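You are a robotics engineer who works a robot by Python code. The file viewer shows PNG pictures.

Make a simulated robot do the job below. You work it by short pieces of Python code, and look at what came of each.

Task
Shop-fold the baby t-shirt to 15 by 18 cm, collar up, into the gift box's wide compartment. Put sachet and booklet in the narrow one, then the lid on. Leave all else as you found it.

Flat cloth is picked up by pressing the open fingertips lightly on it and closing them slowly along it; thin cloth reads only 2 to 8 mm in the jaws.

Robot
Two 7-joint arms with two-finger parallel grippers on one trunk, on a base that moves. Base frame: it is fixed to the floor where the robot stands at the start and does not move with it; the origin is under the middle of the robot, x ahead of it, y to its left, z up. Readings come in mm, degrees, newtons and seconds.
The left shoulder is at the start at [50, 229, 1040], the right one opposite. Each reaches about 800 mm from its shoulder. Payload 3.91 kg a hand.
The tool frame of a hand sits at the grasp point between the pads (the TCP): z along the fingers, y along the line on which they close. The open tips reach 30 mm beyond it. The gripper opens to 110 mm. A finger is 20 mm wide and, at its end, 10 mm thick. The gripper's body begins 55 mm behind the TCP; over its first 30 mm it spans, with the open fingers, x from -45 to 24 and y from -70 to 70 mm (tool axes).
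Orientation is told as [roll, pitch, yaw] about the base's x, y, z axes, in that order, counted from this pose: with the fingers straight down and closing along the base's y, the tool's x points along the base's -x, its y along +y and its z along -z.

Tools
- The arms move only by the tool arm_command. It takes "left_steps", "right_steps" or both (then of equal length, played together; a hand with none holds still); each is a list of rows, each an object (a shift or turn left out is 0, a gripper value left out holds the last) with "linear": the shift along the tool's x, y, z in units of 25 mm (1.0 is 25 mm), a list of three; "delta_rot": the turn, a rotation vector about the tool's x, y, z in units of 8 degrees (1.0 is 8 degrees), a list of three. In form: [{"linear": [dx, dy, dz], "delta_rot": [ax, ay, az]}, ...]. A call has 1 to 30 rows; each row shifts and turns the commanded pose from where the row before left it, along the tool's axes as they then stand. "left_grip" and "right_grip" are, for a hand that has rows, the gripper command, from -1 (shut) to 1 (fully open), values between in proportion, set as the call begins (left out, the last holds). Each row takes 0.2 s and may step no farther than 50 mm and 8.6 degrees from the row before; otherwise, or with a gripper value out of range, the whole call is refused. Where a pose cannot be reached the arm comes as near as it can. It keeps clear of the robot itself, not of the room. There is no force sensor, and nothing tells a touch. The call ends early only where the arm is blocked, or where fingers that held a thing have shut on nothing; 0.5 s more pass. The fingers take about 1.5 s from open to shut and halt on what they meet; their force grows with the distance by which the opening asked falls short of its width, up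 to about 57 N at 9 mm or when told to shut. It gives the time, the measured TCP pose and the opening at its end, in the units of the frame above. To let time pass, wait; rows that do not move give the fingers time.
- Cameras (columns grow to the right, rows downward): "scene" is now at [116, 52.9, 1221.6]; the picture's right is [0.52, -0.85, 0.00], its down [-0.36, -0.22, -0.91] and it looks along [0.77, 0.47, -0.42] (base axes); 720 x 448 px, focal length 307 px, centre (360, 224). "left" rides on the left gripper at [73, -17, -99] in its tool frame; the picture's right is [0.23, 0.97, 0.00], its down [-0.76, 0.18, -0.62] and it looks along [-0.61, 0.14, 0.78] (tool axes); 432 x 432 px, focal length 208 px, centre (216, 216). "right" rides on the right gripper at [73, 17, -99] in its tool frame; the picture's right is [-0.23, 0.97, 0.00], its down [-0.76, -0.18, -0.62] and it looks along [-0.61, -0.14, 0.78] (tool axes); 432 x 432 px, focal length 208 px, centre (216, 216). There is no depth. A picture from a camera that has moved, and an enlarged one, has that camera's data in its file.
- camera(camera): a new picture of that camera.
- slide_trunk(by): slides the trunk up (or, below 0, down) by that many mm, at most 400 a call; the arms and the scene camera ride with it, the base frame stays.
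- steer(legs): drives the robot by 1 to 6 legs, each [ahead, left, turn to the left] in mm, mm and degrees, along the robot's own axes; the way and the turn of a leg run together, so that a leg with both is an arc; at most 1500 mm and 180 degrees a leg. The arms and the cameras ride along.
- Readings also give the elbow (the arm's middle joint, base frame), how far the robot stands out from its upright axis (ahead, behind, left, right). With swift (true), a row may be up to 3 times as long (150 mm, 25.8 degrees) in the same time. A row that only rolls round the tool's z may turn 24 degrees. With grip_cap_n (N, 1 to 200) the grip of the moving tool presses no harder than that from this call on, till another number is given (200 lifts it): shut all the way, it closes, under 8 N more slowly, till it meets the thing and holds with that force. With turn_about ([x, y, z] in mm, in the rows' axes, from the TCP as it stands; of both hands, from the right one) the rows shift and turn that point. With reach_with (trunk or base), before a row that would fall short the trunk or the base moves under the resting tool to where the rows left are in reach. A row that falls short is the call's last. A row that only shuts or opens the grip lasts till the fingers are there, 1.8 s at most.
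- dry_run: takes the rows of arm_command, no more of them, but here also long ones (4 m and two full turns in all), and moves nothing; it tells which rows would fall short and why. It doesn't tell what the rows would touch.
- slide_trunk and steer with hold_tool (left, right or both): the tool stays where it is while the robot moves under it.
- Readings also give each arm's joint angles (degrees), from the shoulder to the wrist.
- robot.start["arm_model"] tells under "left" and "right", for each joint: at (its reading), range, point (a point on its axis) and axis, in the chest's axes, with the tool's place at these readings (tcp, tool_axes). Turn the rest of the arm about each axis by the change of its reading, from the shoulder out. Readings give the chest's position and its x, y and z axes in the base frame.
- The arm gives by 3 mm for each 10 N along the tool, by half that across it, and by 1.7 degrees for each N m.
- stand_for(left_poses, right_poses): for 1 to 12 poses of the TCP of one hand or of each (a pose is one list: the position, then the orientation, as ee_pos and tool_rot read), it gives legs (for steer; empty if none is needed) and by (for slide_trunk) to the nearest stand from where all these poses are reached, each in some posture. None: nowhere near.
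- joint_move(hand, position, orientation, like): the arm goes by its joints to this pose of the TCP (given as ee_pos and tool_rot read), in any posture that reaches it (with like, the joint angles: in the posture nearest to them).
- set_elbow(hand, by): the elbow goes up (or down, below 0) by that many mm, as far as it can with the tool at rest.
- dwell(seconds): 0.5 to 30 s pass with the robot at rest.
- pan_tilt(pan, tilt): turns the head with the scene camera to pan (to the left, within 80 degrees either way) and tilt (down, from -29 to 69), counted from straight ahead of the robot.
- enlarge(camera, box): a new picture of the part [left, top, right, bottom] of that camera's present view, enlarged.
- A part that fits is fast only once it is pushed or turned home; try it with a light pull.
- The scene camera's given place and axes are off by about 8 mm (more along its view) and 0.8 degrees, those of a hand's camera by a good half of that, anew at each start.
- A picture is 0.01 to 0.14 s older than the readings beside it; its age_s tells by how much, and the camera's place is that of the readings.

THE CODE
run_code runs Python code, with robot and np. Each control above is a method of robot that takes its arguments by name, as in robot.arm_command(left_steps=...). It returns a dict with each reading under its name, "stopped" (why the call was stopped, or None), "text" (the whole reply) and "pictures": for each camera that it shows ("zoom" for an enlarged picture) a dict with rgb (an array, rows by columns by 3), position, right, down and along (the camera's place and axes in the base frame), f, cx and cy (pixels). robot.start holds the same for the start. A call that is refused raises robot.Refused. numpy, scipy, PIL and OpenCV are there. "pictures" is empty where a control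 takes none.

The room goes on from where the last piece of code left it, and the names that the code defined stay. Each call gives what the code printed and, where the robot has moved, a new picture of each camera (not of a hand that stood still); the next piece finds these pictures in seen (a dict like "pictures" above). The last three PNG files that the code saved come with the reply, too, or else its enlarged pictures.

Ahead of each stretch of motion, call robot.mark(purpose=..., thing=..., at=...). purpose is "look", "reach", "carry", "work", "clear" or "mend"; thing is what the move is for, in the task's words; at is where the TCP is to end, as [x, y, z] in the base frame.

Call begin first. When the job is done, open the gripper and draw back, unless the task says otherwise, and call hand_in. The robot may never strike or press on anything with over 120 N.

Request:
begin()

```text
The code runs in /workdir/runs/start0.
time: 0.0
left_ee_pos: [328.3, 351.0, 1032.3]
left_tool_rot: [0.5, 0.2, 0.0]
left_width: 109.9
left_joint angles: [-1.4, 117.1, 22.4, 116.7, 123.1, -95.0, 33.9]
left_elbow: [71.9, 502.1, 1187.9]
right_ee_pos: [414.3, 44.9, 956.1]
right_tool_rot: [0.0, 0.0, -0.1]
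right_width: 109.9
right_joint angles: [101.3, 6.9, -84.2, 87.6, -78.9, 97.5, -97.9]
right_elbow: [353.9, -246.1, 1103.0]
trunk travel left (down, up): [-260.0, 243.0]
robot x, y, heading: [-1.8, 0.6, 0.1]
stands out: [460.0, 300.0, 580.0, 300.0]
chest position: [-0.1, -0.0, 1040.2]
chest axes: [[1.0, 0.0, 0.0], [0.0, 1.0, 0.0], [0.0, 0.0, 1.0]]
head pan, tilt: [31.4, 25.1]
at 0 s; pictures: scene, right, left
```

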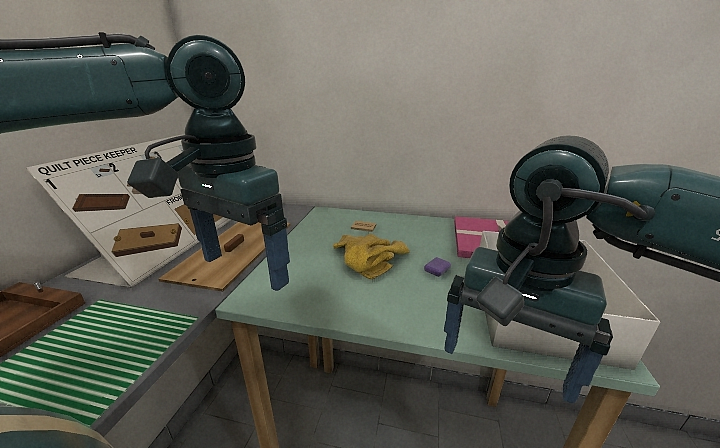

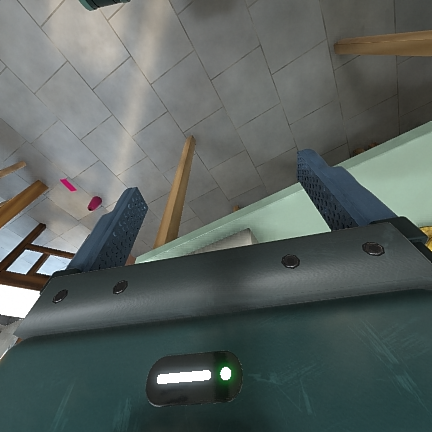

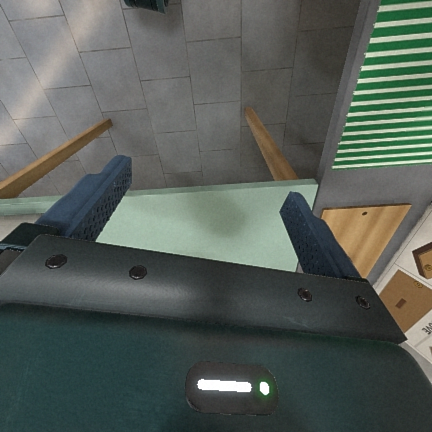

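```python
print(robot.start.keys())
print({k:v for k,v in robot.start.items() if k not in ('pictures','text')})
for k,p in robot.start['pictures'].items():
    print(k,{a:b for a,b in p.items() if a!='rgb'})
r=robot.enlarge(camera='scene',box=[310,200,470,300])
print(r['text'])
r=robot.enlarge(camera='scene',box=[430,190,690,400])
```

```text
dict_keys(['stopped', 'text', 'time', 'left_ee_pos', 'left_tool_rot', 'left_width', 'left_joint angles', 'left_elbow', 'right_ee_pos', 'right_tool_rot', 'right_width', 'right_joint angles', 'right_elbow', 'trunk travel left (down, up)', 'robot x, y, heading', 'stands out', 'chest position', 'chest axes', 'head pan, tilt', 'pictures', 'arm_model'])
{'stopped': None, 'time': 0.0, 'left_ee_pos': [328.3, 351.0, 1032.3], 'left_tool_rot': [0.5, 0.2, 0.0], 'left_width': 109.9, 'left_joint angles': [-1.4, 117.1, 22.4, 116.7, 123.1, -95.0, 33.9], 'left_elbow': [71.9, 502.1, 1187.9], 'right_ee_pos': [414.3, 44.9, 956.1], 'right_tool_rot': [0.0, 0.0, -0.1], 'right_width': 109.9, 'right_joint angles': [101.3, 6.9, -84.2, 87.6, -78.9, 97.5, -97.9], 'right_elbow': [353.9, -246.1, 1103.0], 'trunk travel left (down, up)': [-260.0, 243.0], 'robot x, y, heading': [-1.8, 0.6, 0.1], 'stands out': [460.0, 300.0, 580.0, 300.0], 'chest position': [-0.1, -0.0, 1040.2], 'chest axes': [[1.0, 0.0, 0.0], [0.0, 1.0, 0.0], [0.0, 0.0, 1.0]], 'head pan, tilt': [31.4, 25.1], 'arm_model': {'left': {'at': [-1.42, 117.09, 22.44, 116.68, 123.11, -95.01, 33.86], 'range': [[-66.0, 170.0], [-23.0, 147.0], [-147.0, 147.0], [2.0, 144.0], [-164.0, 164.0], [-115.0, 115.0], [-172.0, 172.0]], 'point': [[50.0, 164.6, 0.0], [50.0, 229.0, 0.0], [51.1, 311.8, 42.3], [72.2, 501.5, 147.5], [160.2, 462.6, 166.0], [329.1, 349.3, 182.1], [328.9, 349.8, 127.1]], 'axis': [[0.0, -1.0, 0.0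], [0.9997, 0.0, -0.0248], [-0.0113, -0.8903, -0.4553], [0.3612, 0.4209, -0.8321], [-0.828, 0.5551, -0.0786], [-0.5565, -0.8308, -0.0055], [0.0042, -0.0094, 0.9999]], 'slides': [False, False, False, False, False, False, False], 'tcp': [328.3, 351.1, -7.9], 'tool_axes': [[-1.0, -0.0009, 0.0042], [-0.0008, 1.0, 0.0094], [-0.0042, 0.0094, -0.9999]]}, 'right': {'at': [101.32, 6.87, -84.19, 87.61, -78.94, 97.52, -97.87], 'range': [[-66.0, 170.0], [-23.0, 147.0], [-147.0, 147.0], [2.0, 144.0], [-164.0, 164.0], [-115.0, 115.0], [-172.0, 172.0]], 'point': [[50.0, -164.6, 0.0], [50.0, -229.0, 0.0], [140.5, -240.1, 18.1], [353.7, -246.3, 62.9], [386.3, -155.3, 79.2], [414.3, 45.0, 105.8], [414.3, 45.0, 50.8]], 'axis': [[0.0, -1.0, 0.0], [0.1963, 0.0, -0.9805], [0.9735, -0.1196, 0.1949], [-0.2071, -0.1004, 0.9731], [0.1374, 0.9819, 0.1306], [-0.9904, 0.1385, 0.0006], [-0.0007, -0.0001, -1.0]], 'slides': [False, False, False, False, False, False, False], 'tcp': [414.2, 45.0, -84.2], 'tool_axes': [[-1.0, 0.0015, 0.0007], [0.0015, 1.0, -0.0002], [-0.0007, -0.0001, -1.0]]}}}
scene {'position': array([ 116. ,   52.9, 1221.6]), 'right': array([ 0.5207, -0.8537,  0.    ]), 'down': array([-0.362 , -0.2208, -0.9057]), 'along': array([ 0.7732,  0.4716, -0.424 ]), 'f': 307.4, 'cx': 360.0, 'cy': 224.0, 'age_s': 0.048}
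right {'position': array([ 340.5,   61.8, 1055.6]), 'right': array([ 0.2289,  0.9735, -0.0013]), 'down': array([ 0.7626, -0.1784,  0.6218]), 'along': array([ 0.6051, -0.1433, -0.7831]), 'f': 207.7, 'cx': 216.0, 'cy': 216.0, 'age_s': 0.048}
left {'position': array([ 255.7,  332.5, 1130.8]), 'right': array([-0.2278,  0.9737,  0.0095]), 'down': array([0.7651, 0.1729, 0.6203]), 'along': array([ 0.6024,  0.1486, -0.7842]), 'f': 207.7, 'cx': 216.0, 'cy': 216.0, 'age_s': 0.046}
4.48 times; it has an f, cx and cy of its own
at 0 s; pictures: 002_zoom.png, 003_zoom.png
```

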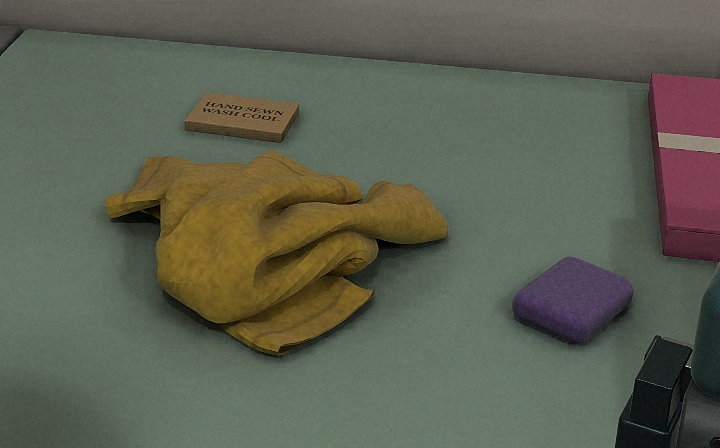

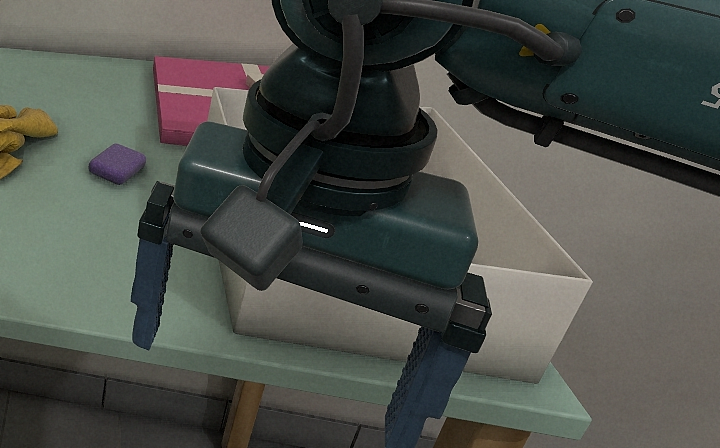

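```python
from PIL import Image, ImageDraw
import cv2
from scipy.spatial.transform import Rotation as Rot
np.set_printoptions(precision=1,suppress=True)
def ray(p,u,v):
    d=np.array(p['along'])+(u-p['cx'])/p['f']*np.array(p['right'])+(v-p['cy'])/p['f']*np.array(p['down'])
    return np.array(p['position'],float),d/np.linalg.norm(d)
def onz(p,u,v,z):
    o,d=ray(p,u,v); return o+d*(z-o[2])/d[2]
def tri(*obs):
    A=np.zeros((3,3));b=np.zeros(3);R=[]
    for p,u,v in obs:
        o,d=ray(p,u,v);M=np.eye(3)-np.outer(d,d);A+=M;b+=M@o;R.append((o,M))
    x=np.linalg.solve(A,b);return x,[round(float(np.linalg.norm(M@(x-o))),1) for o,M in R]
def proj(p,X):
    d=np.array(X,float)-p['position'];z=d@p['along']
    return np.array([p['cx']+p['f']*(d@p['right'])/z,p['cy']+p['f']*(d@p['down'])/z])
def zoom(cam,box):
    return robot.enlarge(camera=cam,box=list(box))['pictures']['zoom']
S0=robot.start['pictures']
a=zoom('scene',[190,280,280,340]); b=zoom('left',[280,150,360,230]); c=zoom('right',[110,190,290,300])
for i,p in enumerate([a,b,c]): Image.fromarray(p['rgb']).save(f'z{i}.png'); print(p['rgb'].shape)
```

```text
(448, 720, 3)
(432, 432, 3)
(432, 432, 3)
at 0 s; pictures: z0.png, z1.png, z2.png
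```

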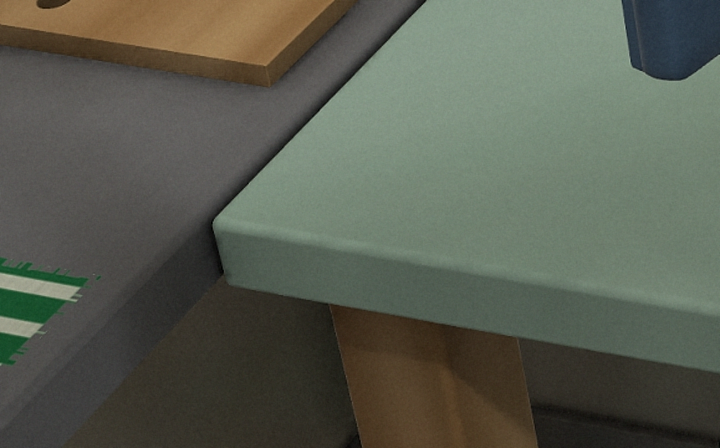

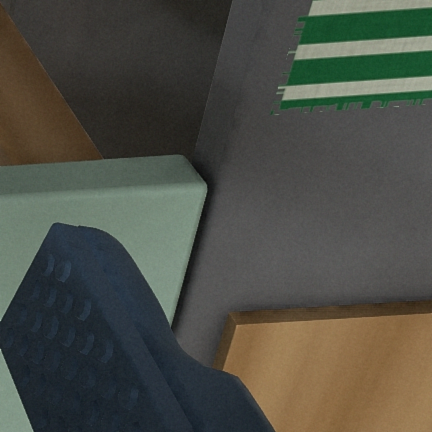

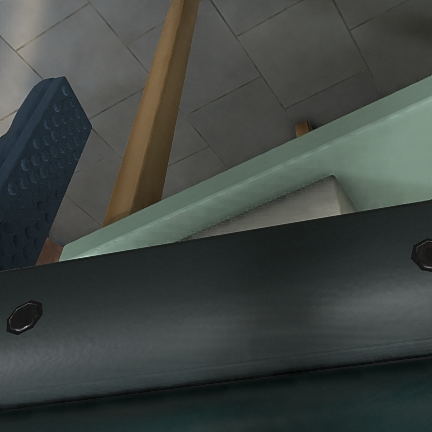

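```python
print(tri((a,214,221),(b,207,184)))
print(tri((a,227,285),(b,184,156)))
print(tri((a,269,66),(b,237,325)))
s=S0['scene']
print(tri((s,657,386),(c,63,249)))
print(tri((s,492,343),(c,334,176)))
for z in (730,750,770):
  print(z,[onz(s,*q,z) for q in [(217,311),(657,386),(315,207),(370,258),(437,268),(364,227),(458,256),(492,343),(635,368)]])
```

```text
(array([394. , 567.4, 791.9]), [6.2, 6.2])
(array([395.4, 570.5, 766.7]), [6.8, 6.8])
(array([437.7, 598.6, 805.4]), [6.6, 6.6])
(array([ 614.8, -162.5,  798.6]), [7.1, 7.1])
(array([543. ,  62.5, 835.5]), [0.2, 0.2])
730 [array([425.6, 635.5, 730. ]), array([ 708.1, -203.2,  730. ]), array([1058.7,  853.3,  730. ]), array([819.5, 446.2, 730. ]), array([872.4, 253.7, 730. ]), array([997.9, 573.5, 730. ]), array([971.1, 220.3, 730. ]), array([659.7,  65.3, 730. ]), array([ 735.8, -176.3,  730. ])]
750 [array([413. , 611.8, 750. ]), array([ 684. , -192.8,  750. ]), array([1020.3,  820.7,  750. ]), array([790.9, 430.2, 750. ]), array([841.6, 245.5, 750. ]), array([962. , 552.3, 750. ]), array([936.3, 213.5, 750. ]), array([637.5,  64.8, 750. ]), array([ 710.6, -167. ,  750. ])]
770 [array([400.5, 588.1, 770. ]), array([ 659.9, -182.4,  770. ]), array([982. , 788.2, 770. ]), array([762.2, 414.2, 770. ]), array([810.8, 237.4, 770. ]), array([926.1, 531.1, 770. ]), array([901.5, 206.7, 770. ]), array([615.4,  64.3, 770. ]), array([ 685.3, -157.7,  770. ])]
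at 0 s; pictures: none, as the robot has not moved
```

```python
a=zoom('scene',[325,228,415,284]); Image.fromarray(a['rgb']).save('z0.png')
b=zoom('scene',[0,120,290,448]); Image.fromarray(b['rgb']).save('z1.png')
c=zoom('left',[90,0,210,80]); Image.fromarray(c['rgb']).save('z2.png')
for z in (0,100,200): print(onz(S0['left'],145,8,z), onz(S0['right'],100,5,z))
print('legs',onz(S0['left'],249,110,0),onz(S0['left'],108,121,0),onz(S0['right'],191,138,0),onz(S0['right'],337,47,0))
for z in (860,880,900): print(z,onz(s,660,320,z),onz(s,585,240,z),onz(s,483,232,z))
print(onz(s,635,368,790),onz(s,492,343,790))
```

```text
[186.7  45.6   0. ] [ 118.4 -315.8    0. ]
[192.8  71.  100. ] [ 139.5 -280.   100. ]
[198.9  96.3 200. ] [ 160.5 -244.2  200. ]
legs [436.5 553.7   0. ] [ 646.6 -127.9    0. ] [ 642.9 -139.1    0. ] [437.  527.5   0. ]
860 [ 713.7 -167.3  860. ] [987.5 -73.5 860. ] [901.4 153.3 860. ]
880 [ 680.6 -155.2  880. ] [939.3 -66.6 880. ] [858.  147.7 880. ]
900 [ 647.6 -143.   900. ] [891.1 -59.6 900. ] [814.5 142.2 900. ]
[ 660.1 -148.4  790. ] [593.3  63.8 790. ]
at 0 s; pictures: z0.png, z1.png, z2.png
```

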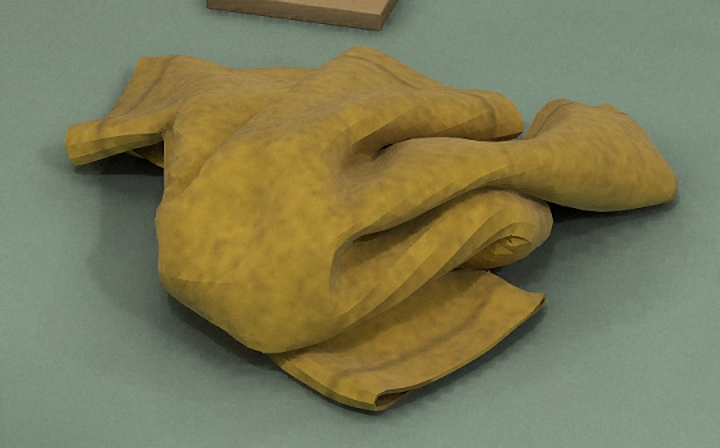

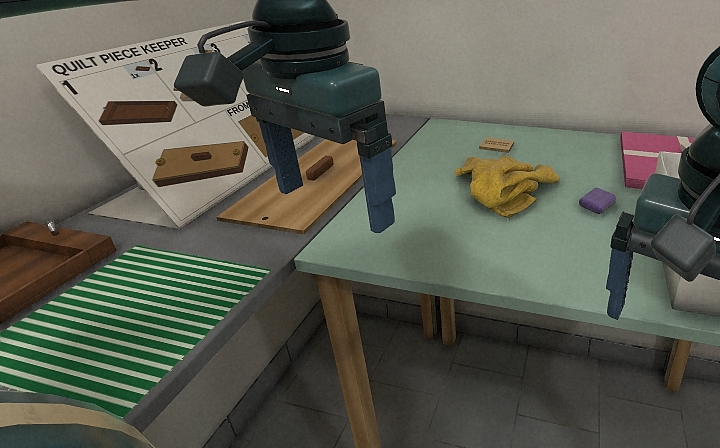

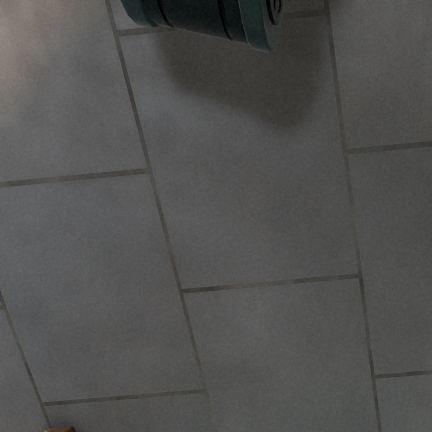

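```python
R0=np.diag([-1.,1.,-1.])
def rpy2R(rpy): return Rot.from_euler('xyz',rpy,degrees=True).as_matrix()@R0
def R2rpy(R): return Rot.from_matrix(R@R0).as_euler('xyz',degrees=True)
ST=dict(robot.start)
def upd(r,show=False):
    for k,v in r.items():
        if k not in('pictures','text'): ST[k]=v
    if r.get('stopped'): print('STOPPED:',r['stopped'])
    if show: print(r['text'])
    return r
def pose(h): return np.array(ST[h+'_ee_pos'],float),rpy2R(ST[h+'_tool_rot'])
def rows_from(p,R,path):
    rows=[]
    for q,Q in path:
        rows.append({'linear':[float(x) for x in R.T@(q-p)/25],'delta_rot':[float(x) for x in np.degrees(Rot.from_matrix(R.T@Q).as_rotvec())/8]})
        p,R=q,Q
    return rows
def seg(p,R,q,Q,n):
    rv=Rot.from_matrix(R.T@Q).as_rotvec()
    return [(p+(q-p)*t,R@Rot.from_rotvec(rv*t).as_matrix()) for t in np.arange(1,n+1)/n]
def nrows(p,R,q,Q,step=40,rstep=8):
    return max(1,int(np.ceil(max(np.linalg.norm(q-p)/step,np.degrees(Rot.from_matrix(R.T@Q).magnitude())/rstep)-1e-6)))
def status():
    for h in('left','right'): print(h,ST[h+'_ee_pos'],ST[h+'_tool_rot'],'w',ST[h+'_width'],'elb',ST[h+'_elbow'],'j',ST[h+'_joint angles'])
    print('base',ST['robot x, y, heading'],'chest',ST['chest position'],'t',ST['time'],'head',ST['head pan, tilt'],'out',ST['stands out'])
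robot.mark(purpose='look',thing='baby t-shirt and gift box',at=[330,-300,1230])
upd(robot.slide_trunk(by=200))
p,R=pose('right'); q=np.array([330,-320,1220.]);Q=rpy2R([0,0,0])
rows=rows_from(p,R,seg(p,R,q,Q,nrows(p,R,q,Q)))
print(robot.dry_run(right_steps=rows)['text'])
upd(robot.arm_command(right_steps=rows))
upd(robot.pan_tilt(pan=0,tilt=62))
status()
```

```text
every row is in reach
left [328.3, 351.4, 1232.3] [0.5, 0.2, 0.0] w 109.9 elb [72.1, 502.0, 1388.1] j [-1.4, 117.1, 22.3, 116.8, 123.1, -94.9, 33.8]
right [330.3, -319.9, 1221.1] [0.0, 0.1, -0.1] w 109.9 elb [150.0, -521.0, 1278.0] j [107.5, 73.4, -74.5, 119.9, -67.9, 114.8, -127.9]
base [-1.8, 0.6, 0.1] chest [0.2, -0.1, 1241.2] t 7.0 head [-0.1, 62.0] out [380.0, 300.0, 580.0, 590.0]
at 7 s; pictures: scene, right, left
```

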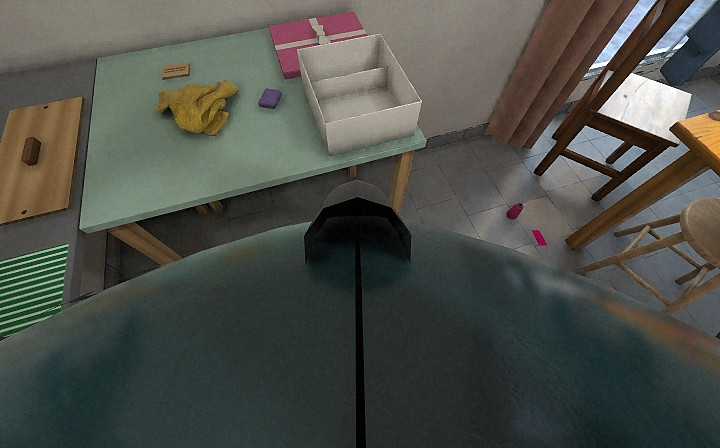

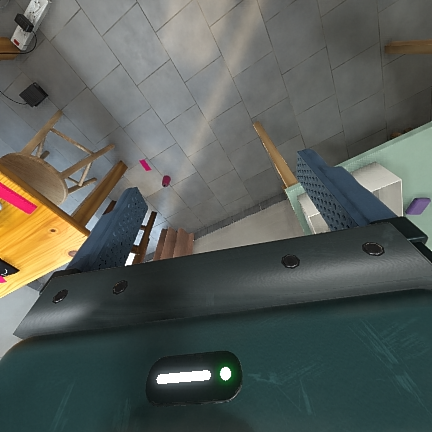

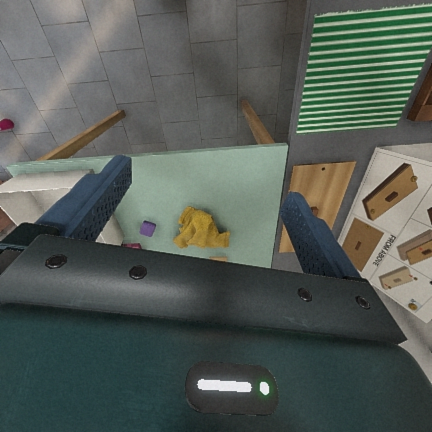

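```python
s1=seen['scene']; L1=seen['left']; R1=seen['right']
print({k:v for k,v in s1.items() if k!='rgb'})
a=zoom('scene',[240,0,480,165]); Image.fromarray(a['rgb']).save('z0.png')
b=zoom('scene',[140,55,290,145]); Image.fromarray(b['rgb']).save('z1.png')
c=zoom('left',[160,185,245,270]); Image.fromarray(c['rgb']).resize((864,864),Image.BICUBIC).save('z2.png')
```

```text
{'position': array([  98.6,   -0.1, 1365.3]), 'right': array([-0., -1.,  0.]), 'down': array([-0.9,  0. , -0.5]), 'along': array([ 0.5, -0. , -0.9]), 'f': 307.4, 'cx': 360.0, 'cy': 224.0, 'age_s': 0.049}
at 7 s; pictures: z0.png, z1.png, z2.png
```

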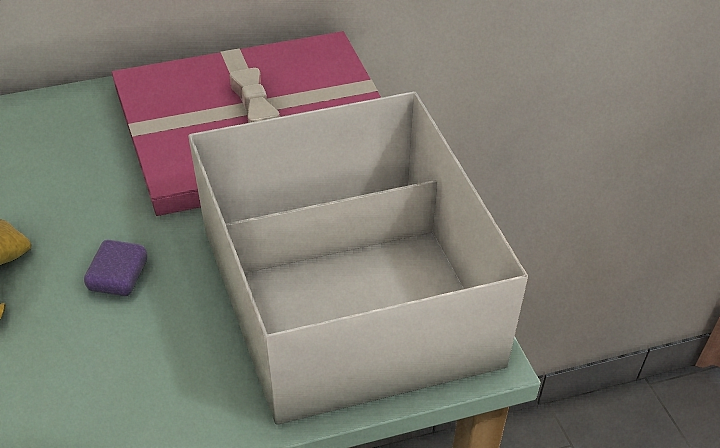

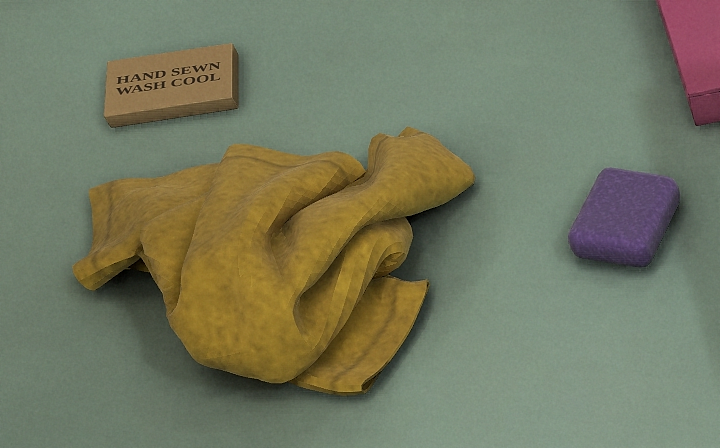

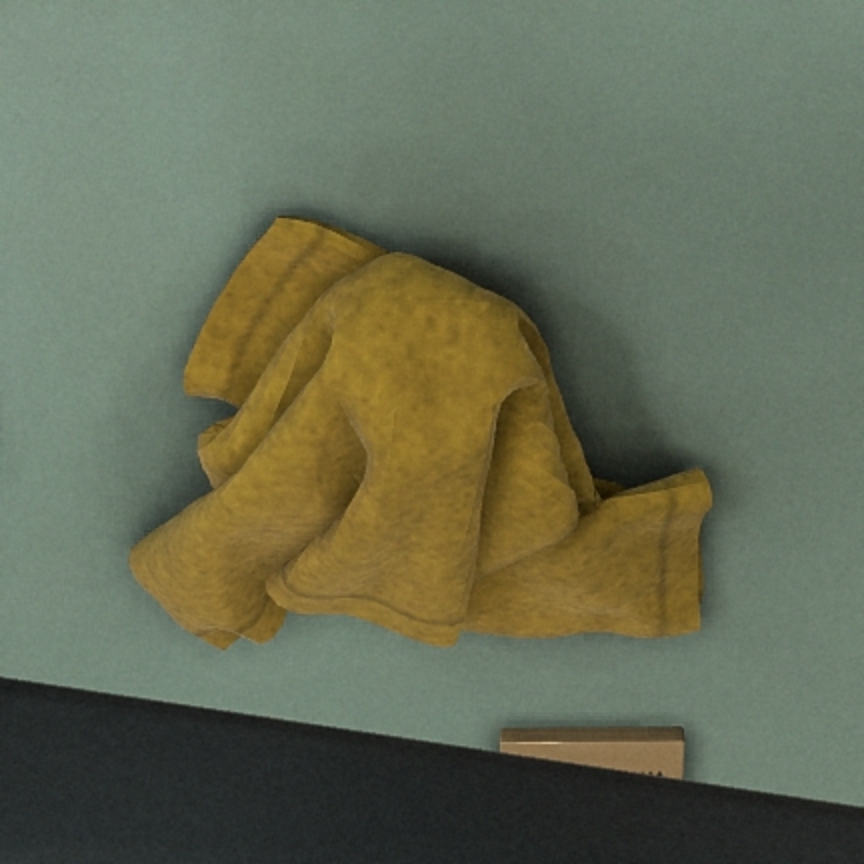

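```python
np.set_printoptions(precision=2,suppress=True)
print(tri((s1,80,228),(L1,287.5,146.5)))
print('shirt')
print(tri((b,365,392),(c,139,109)), tri((b,429,282),(c,92,196)))
print(tri((b,91,189),(c,350,315)), tri((b,76,266),(c,355,243)))
print(tri((b,473,178),(c,66,278)), tri((b,232,145),(c,231,316)), tri((b,364,170),(c,135,293)))
print('booklet',tri((b,106,117),(c,341,371)),tri((b,235,94),(c,251,371)))
zt=790
print('table',[onz(s1,*q,zt) for q in [(80,228),(426,139),(96,57)]])
print('box bottom',onz(a,276,423,zt),onz(a,509,366,zt),onz(a,433,234,zt+2),onz(a,246,272,zt+2))
for z in (880,890,900): print(z,[onz(a,*q,z) for q in [(267,335),(527,275),(415,92),(190,135)]])
for z in (840,850,860): print(z,[onz(a,*q,z) for q in [(229,224),(437,181)]])
print('lid',onz(a,156,215,zt),[onz(a,*q,820) for q in [(152,198),(112,70),(344,31)]])
```

```text
(array([386.9 , 554.71, 821.27]), [7.4, 7.4])
shirt
(array([624.48, 337.04, 826.5 ]), [1.7, 1.7]) (array([694.14, 318.01, 831.07]), [1.0, 1.0])
(array([746.32, 497.38, 845.87]), [1.6, 1.6]) (array([679.83, 481.03, 852.24]), [0.4, 0.4])
(array([769.53, 309.39, 831.88]), [0.0, 0.0]) (array([749.83, 416.62, 864.68]), [2.1, 2.1]) (array([751.48, 355.01, 852.1 ]), [0.8, 0.8])
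booklet (array([801.49, 505.89, 846.63]), [1.4, 1.4]) (array([824.61, 445.94, 841.03]), [0.7, 0.7])
table [array([395.94, 588.9 , 790.  ]), array([ 643.62, -164.93,  790.  ]), array([969.67, 785.63, 790.  ])]
box bottom [590.4   73.53 790.  ] [ 657.66 -138.49  790.  ] [836.44 -75.78 792.  ] [780.76 111.77 792.  ]
880 [array([603.6 ,  73.31, 880.  ]), array([ 672.08, -140.59,  880.  ]), array([930.5 , -55.31, 880.  ]), array([862.37, 159.07, 880.  ])]
890 [array([593.19,  71.8 , 890.  ]), array([ 660.27, -137.69,  890.  ]), array([913.35, -54.18, 890.  ]), array([846.64, 155.79, 890.  ])]
900 [array([582.79,  70.29, 900.  ]), array([ 648.45, -134.8 ,  900.  ]), array([896.21, -53.04, 900.  ]), array([830.9 , 152.51, 900.  ])]
840 [array([789.  , 122.54, 840.  ]), array([851.88, -76.64, 840.  ])]
850 [array([775.85, 120.21, 850.  ]), array([837.54, -75.19, 850.  ])]
860 [array([762.71, 117.87, 860.  ]), array([823.2 , -73.73, 860.  ])]
lid [868.89 211.28 790.  ] [array([854.48, 207.19, 820.  ]), array([1075.68,  277.79,  820.  ]), array([1154.  ,   17.07,  820.  ])]
at 7 s; pictures: none, as the robot has not moved
```

```python
im=np.hstack([S0['left']['rgb'][:110,60:330],S0['right']['rgb'][:110,0:270]])
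im2=np.hstack([L1['rgb'][:110,60:330],R1['rgb'][:110,0:270]])
Image.fromarray(np.vstack([im,im2])).resize((1350,550),Image.BICUBIC).save('z0.png')
for u,v in [(125,3),(170,12)]: print([onz(S0['left'],u,v,z) for z in (0,300,600)])
for u,v in [(82,8),(128,1)]: print([onz(S0['right'],u,v,z) for z in (0,300,600)])
print(robot.stand_for(left_poses=[[715,490,795,0,0,17]],right_poses=[[680,330,795,0,0,17]]))
```

```text
[array([190.28, -28.95,   0.  ]), array([207.63,  66.94, 300.  ]), array([224.99, 162.84, 600.  ])]
[array([175.79, 140.57,   0.  ]), array([196.99, 191.49, 300.  ]), array([218.19, 242.41, 600.  ])]
[array([ 110.38, -383.52,    0.  ]), array([ 175.78, -256.96,  300.  ]), array([ 241.18, -130.4 ,  600.  ])]
[array([ 132.31, -212.86,    0.  ]), array([ 191.48, -134.8 ,  300.  ]), array([250.64, -56.74, 600.  ])]
{'stopped': None, 'text': 'legs: [[300.0, 225.0, 0.0]]\nby: -200.0', 'legs': [[300.0, 225.0, 0.0]], 'by': -200.0, 'pictures': {}}
at 7 s; pictures: scene, z0.png
```

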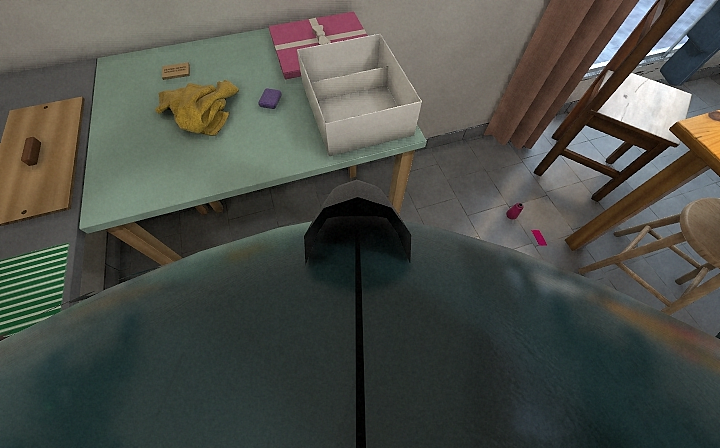

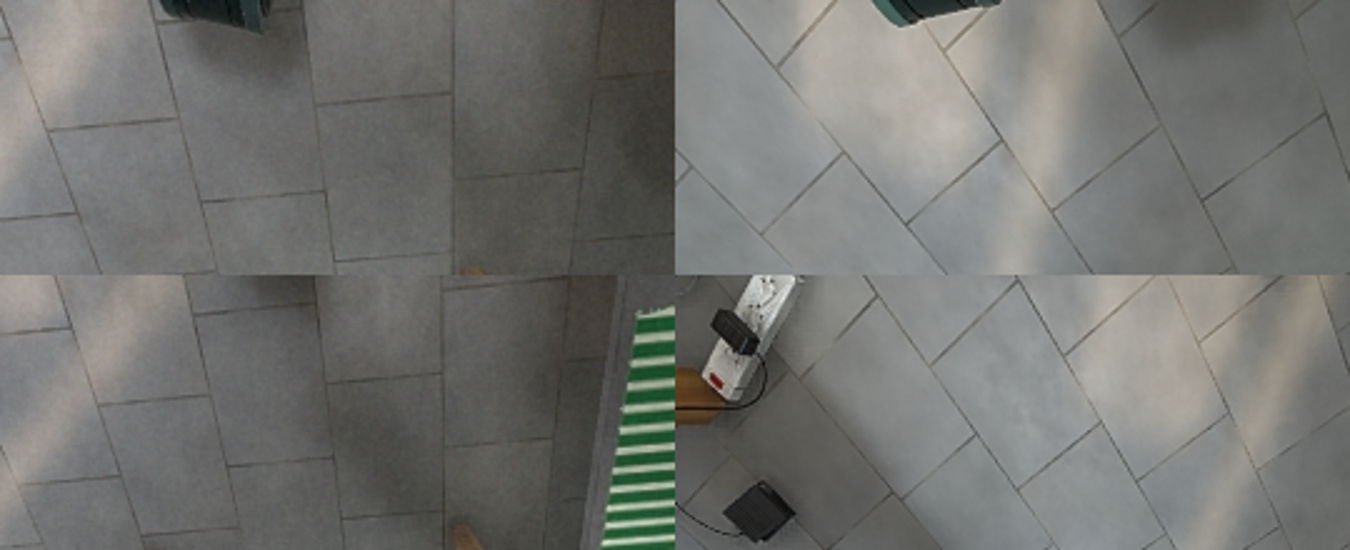

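```python
robot.mark(purpose='reach',thing='baby t-shirt',at=[468,595,1232])
upd(robot.steer(legs=[[284,118,18]]))
upd(robot.pan_tilt(pan=0,tilt=45))
status()
```

```text
left [473.4, 594.4, 1232.4] [0.5, 0.2, 17.7] w 109.9 elb [184.3, 660.1, 1388.0] j [-1.4, 117.1, 22.3, 116.8, 123.1, -94.9, 33.8]
right [678.6, -44.6, 1221.0] [0.0, 0.1, 17.6] w 109.9 elb [567.8, -291.0, 1277.9] j [107.5, 73.5, -74.5, 119.9, -67.9, 114.8, -127.9]
base [265.9, 161.4, 17.7] chest [267.0, 160.1, 1241.0] t 10.6 head [-0.1, 45.0] out [380.0, 300.0, 580.0, 590.0]
at 11 s; pictures: scene, right, left
```

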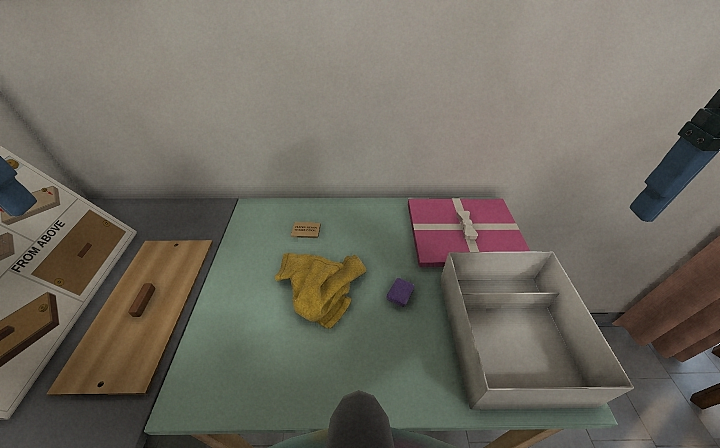

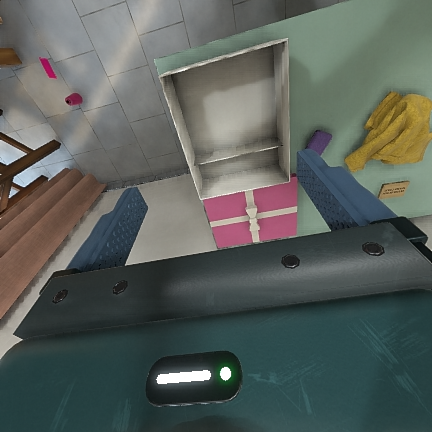

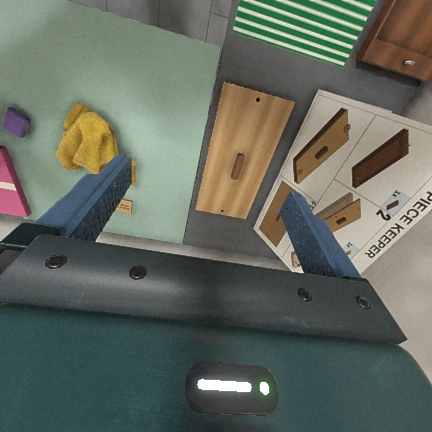

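```python
s2=seen['scene'];L2=seen['left'];R2=seen['right']
def save(p,name,k=1):
    im=Image.fromarray(p['rgb'])
    if k!=1: im=im.resize((im.width*k,im.height*k),Image.BICUBIC)
    im.save(name)
sh_s=zoom('scene',[255,245,395,333]); sh_l=zoom('left',[45,92,145,192]); sh_r=zoom('right',[337,80,432,175])
save(sh_s,'z0.png',2);save(sh_l,'z1.png',2);save(sh_r,'z2.png',2)
```

```text
at 11 s; pictures: z0.png, z1.png, z2.png
```

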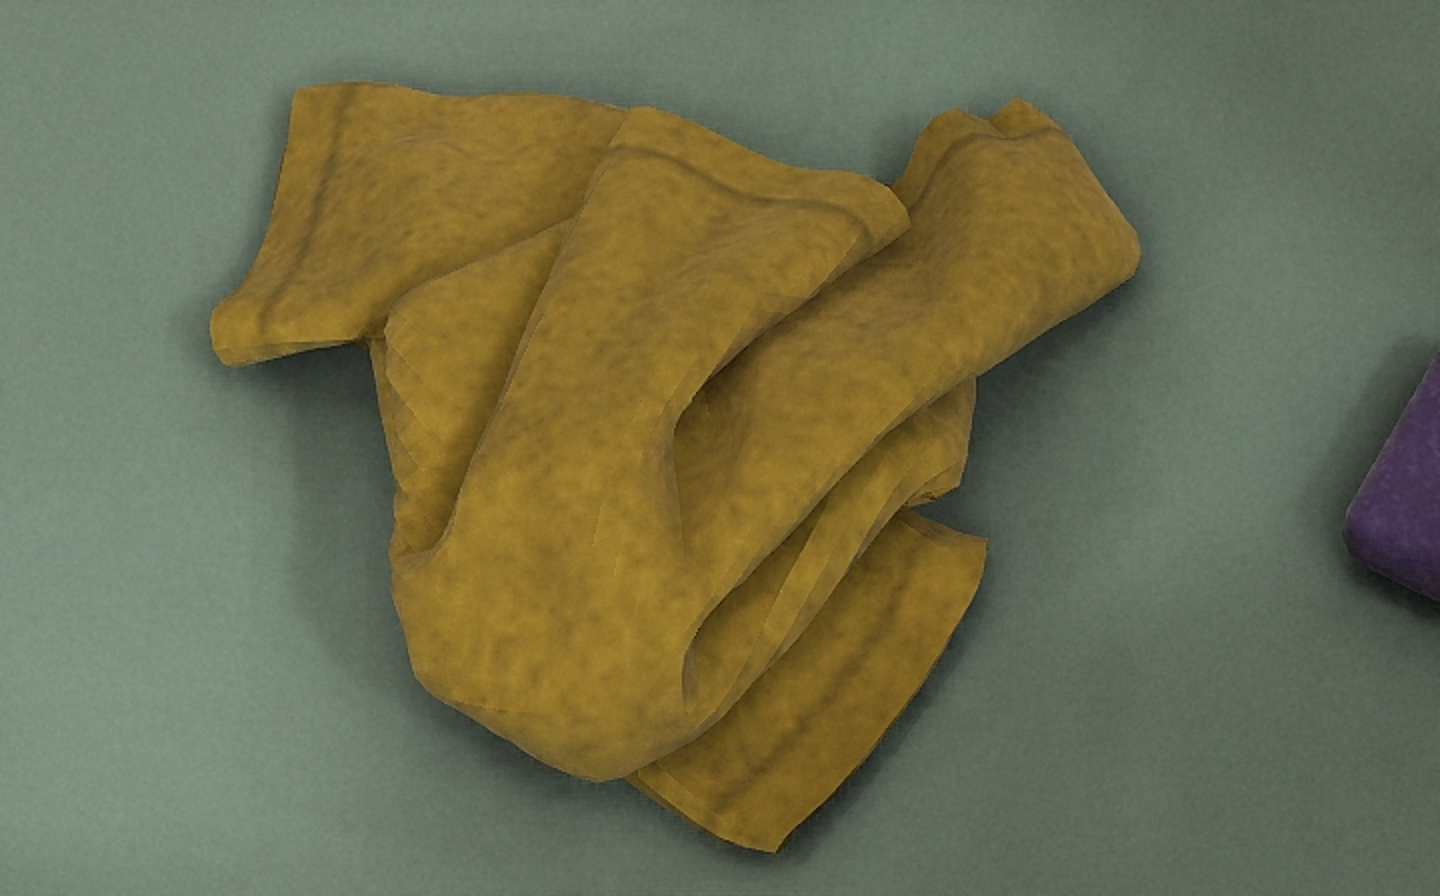

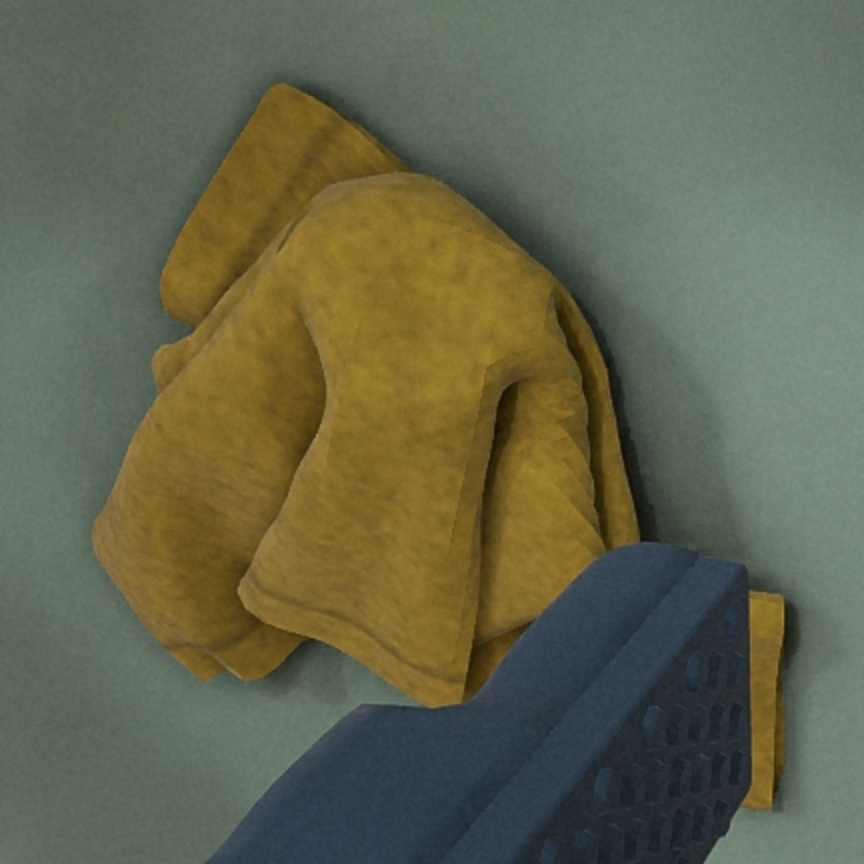

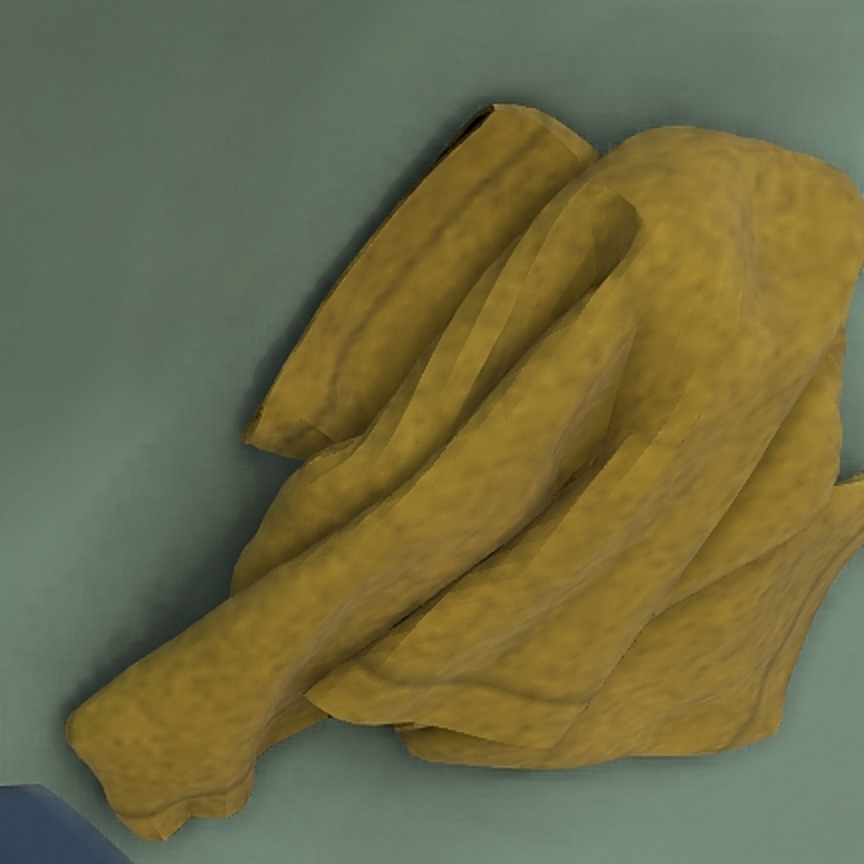

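```python
bx_s=zoom('scene',[330,190,690,420]); bx_r=zoom('right',[130,30,350,250]); tb_l=zoom('left',[0,0,300,300])
save(bx_s,'z0.png',2);save(bx_r,'z1.png',2);save(tb_l,'z2.png',2)
```

```text
at 11 s; pictures: z0.png, z1.png, z2.png
```

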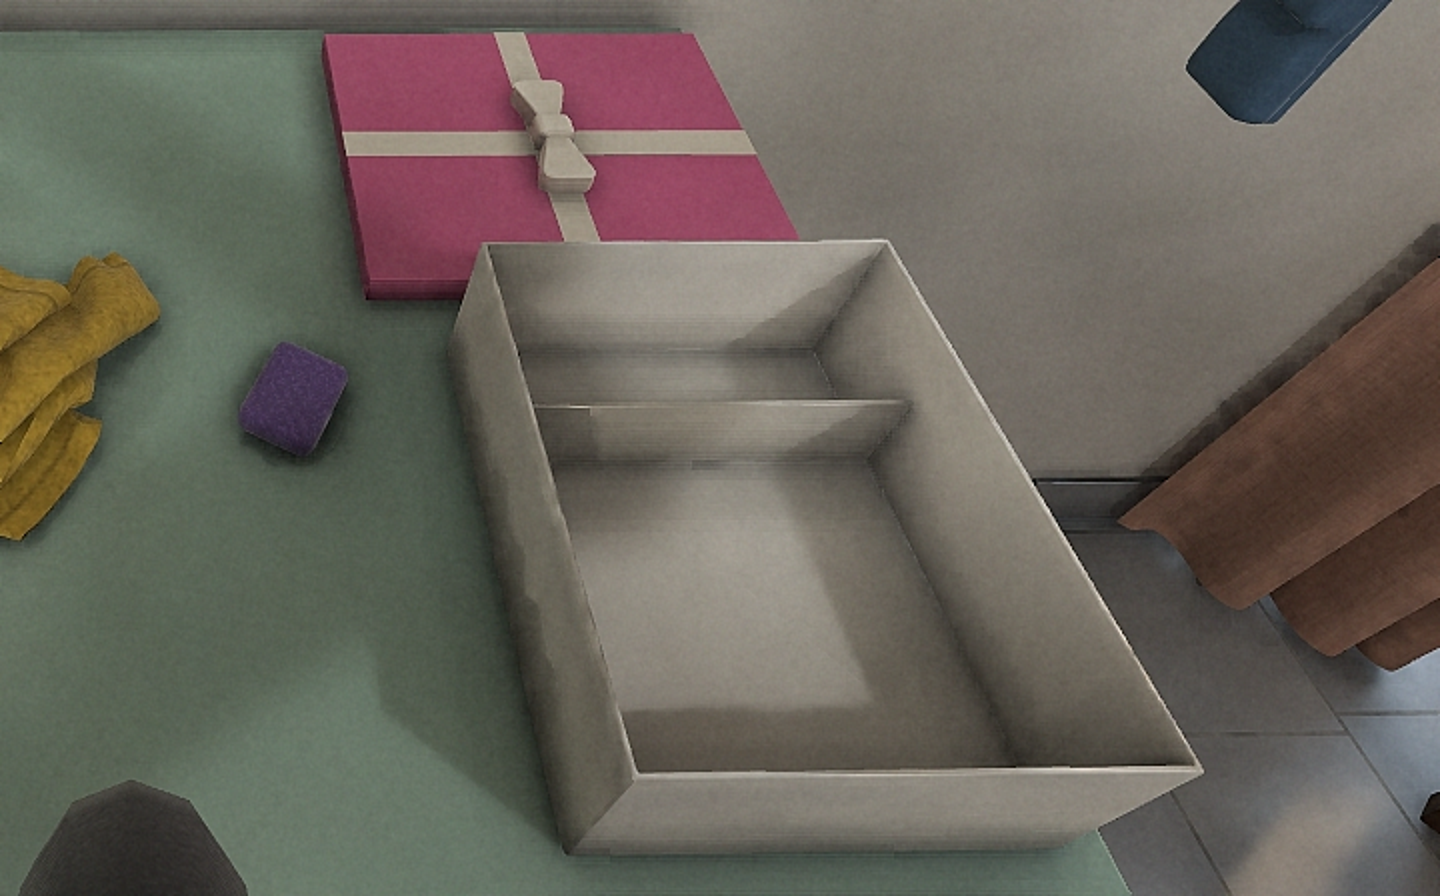

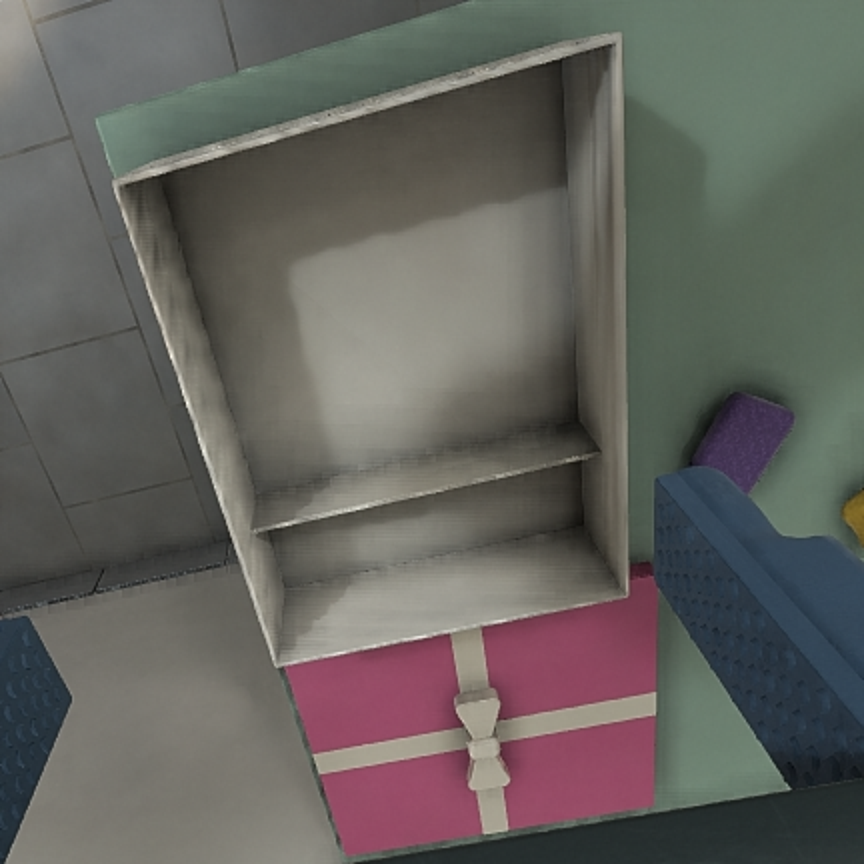

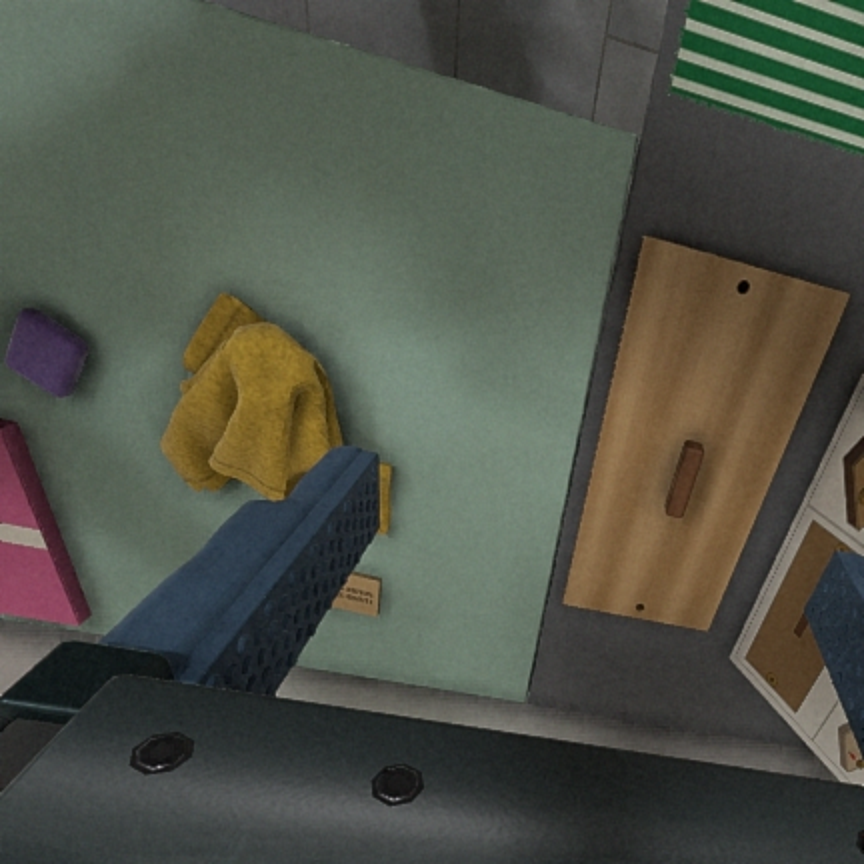

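```python
lf_s=zoom('scene',[20,190,420,440]); bk_r=zoom('right',[360,160,432,232]); bk_l=zoom('left',[90,170,160,240])
save(lf_s,'z0.png',2);save(bk_r,'z1.png',1);save(bk_l,'z2.png',1)
```

```text
at 11 s; pictures: z0.png, z1.png, z2.png
```

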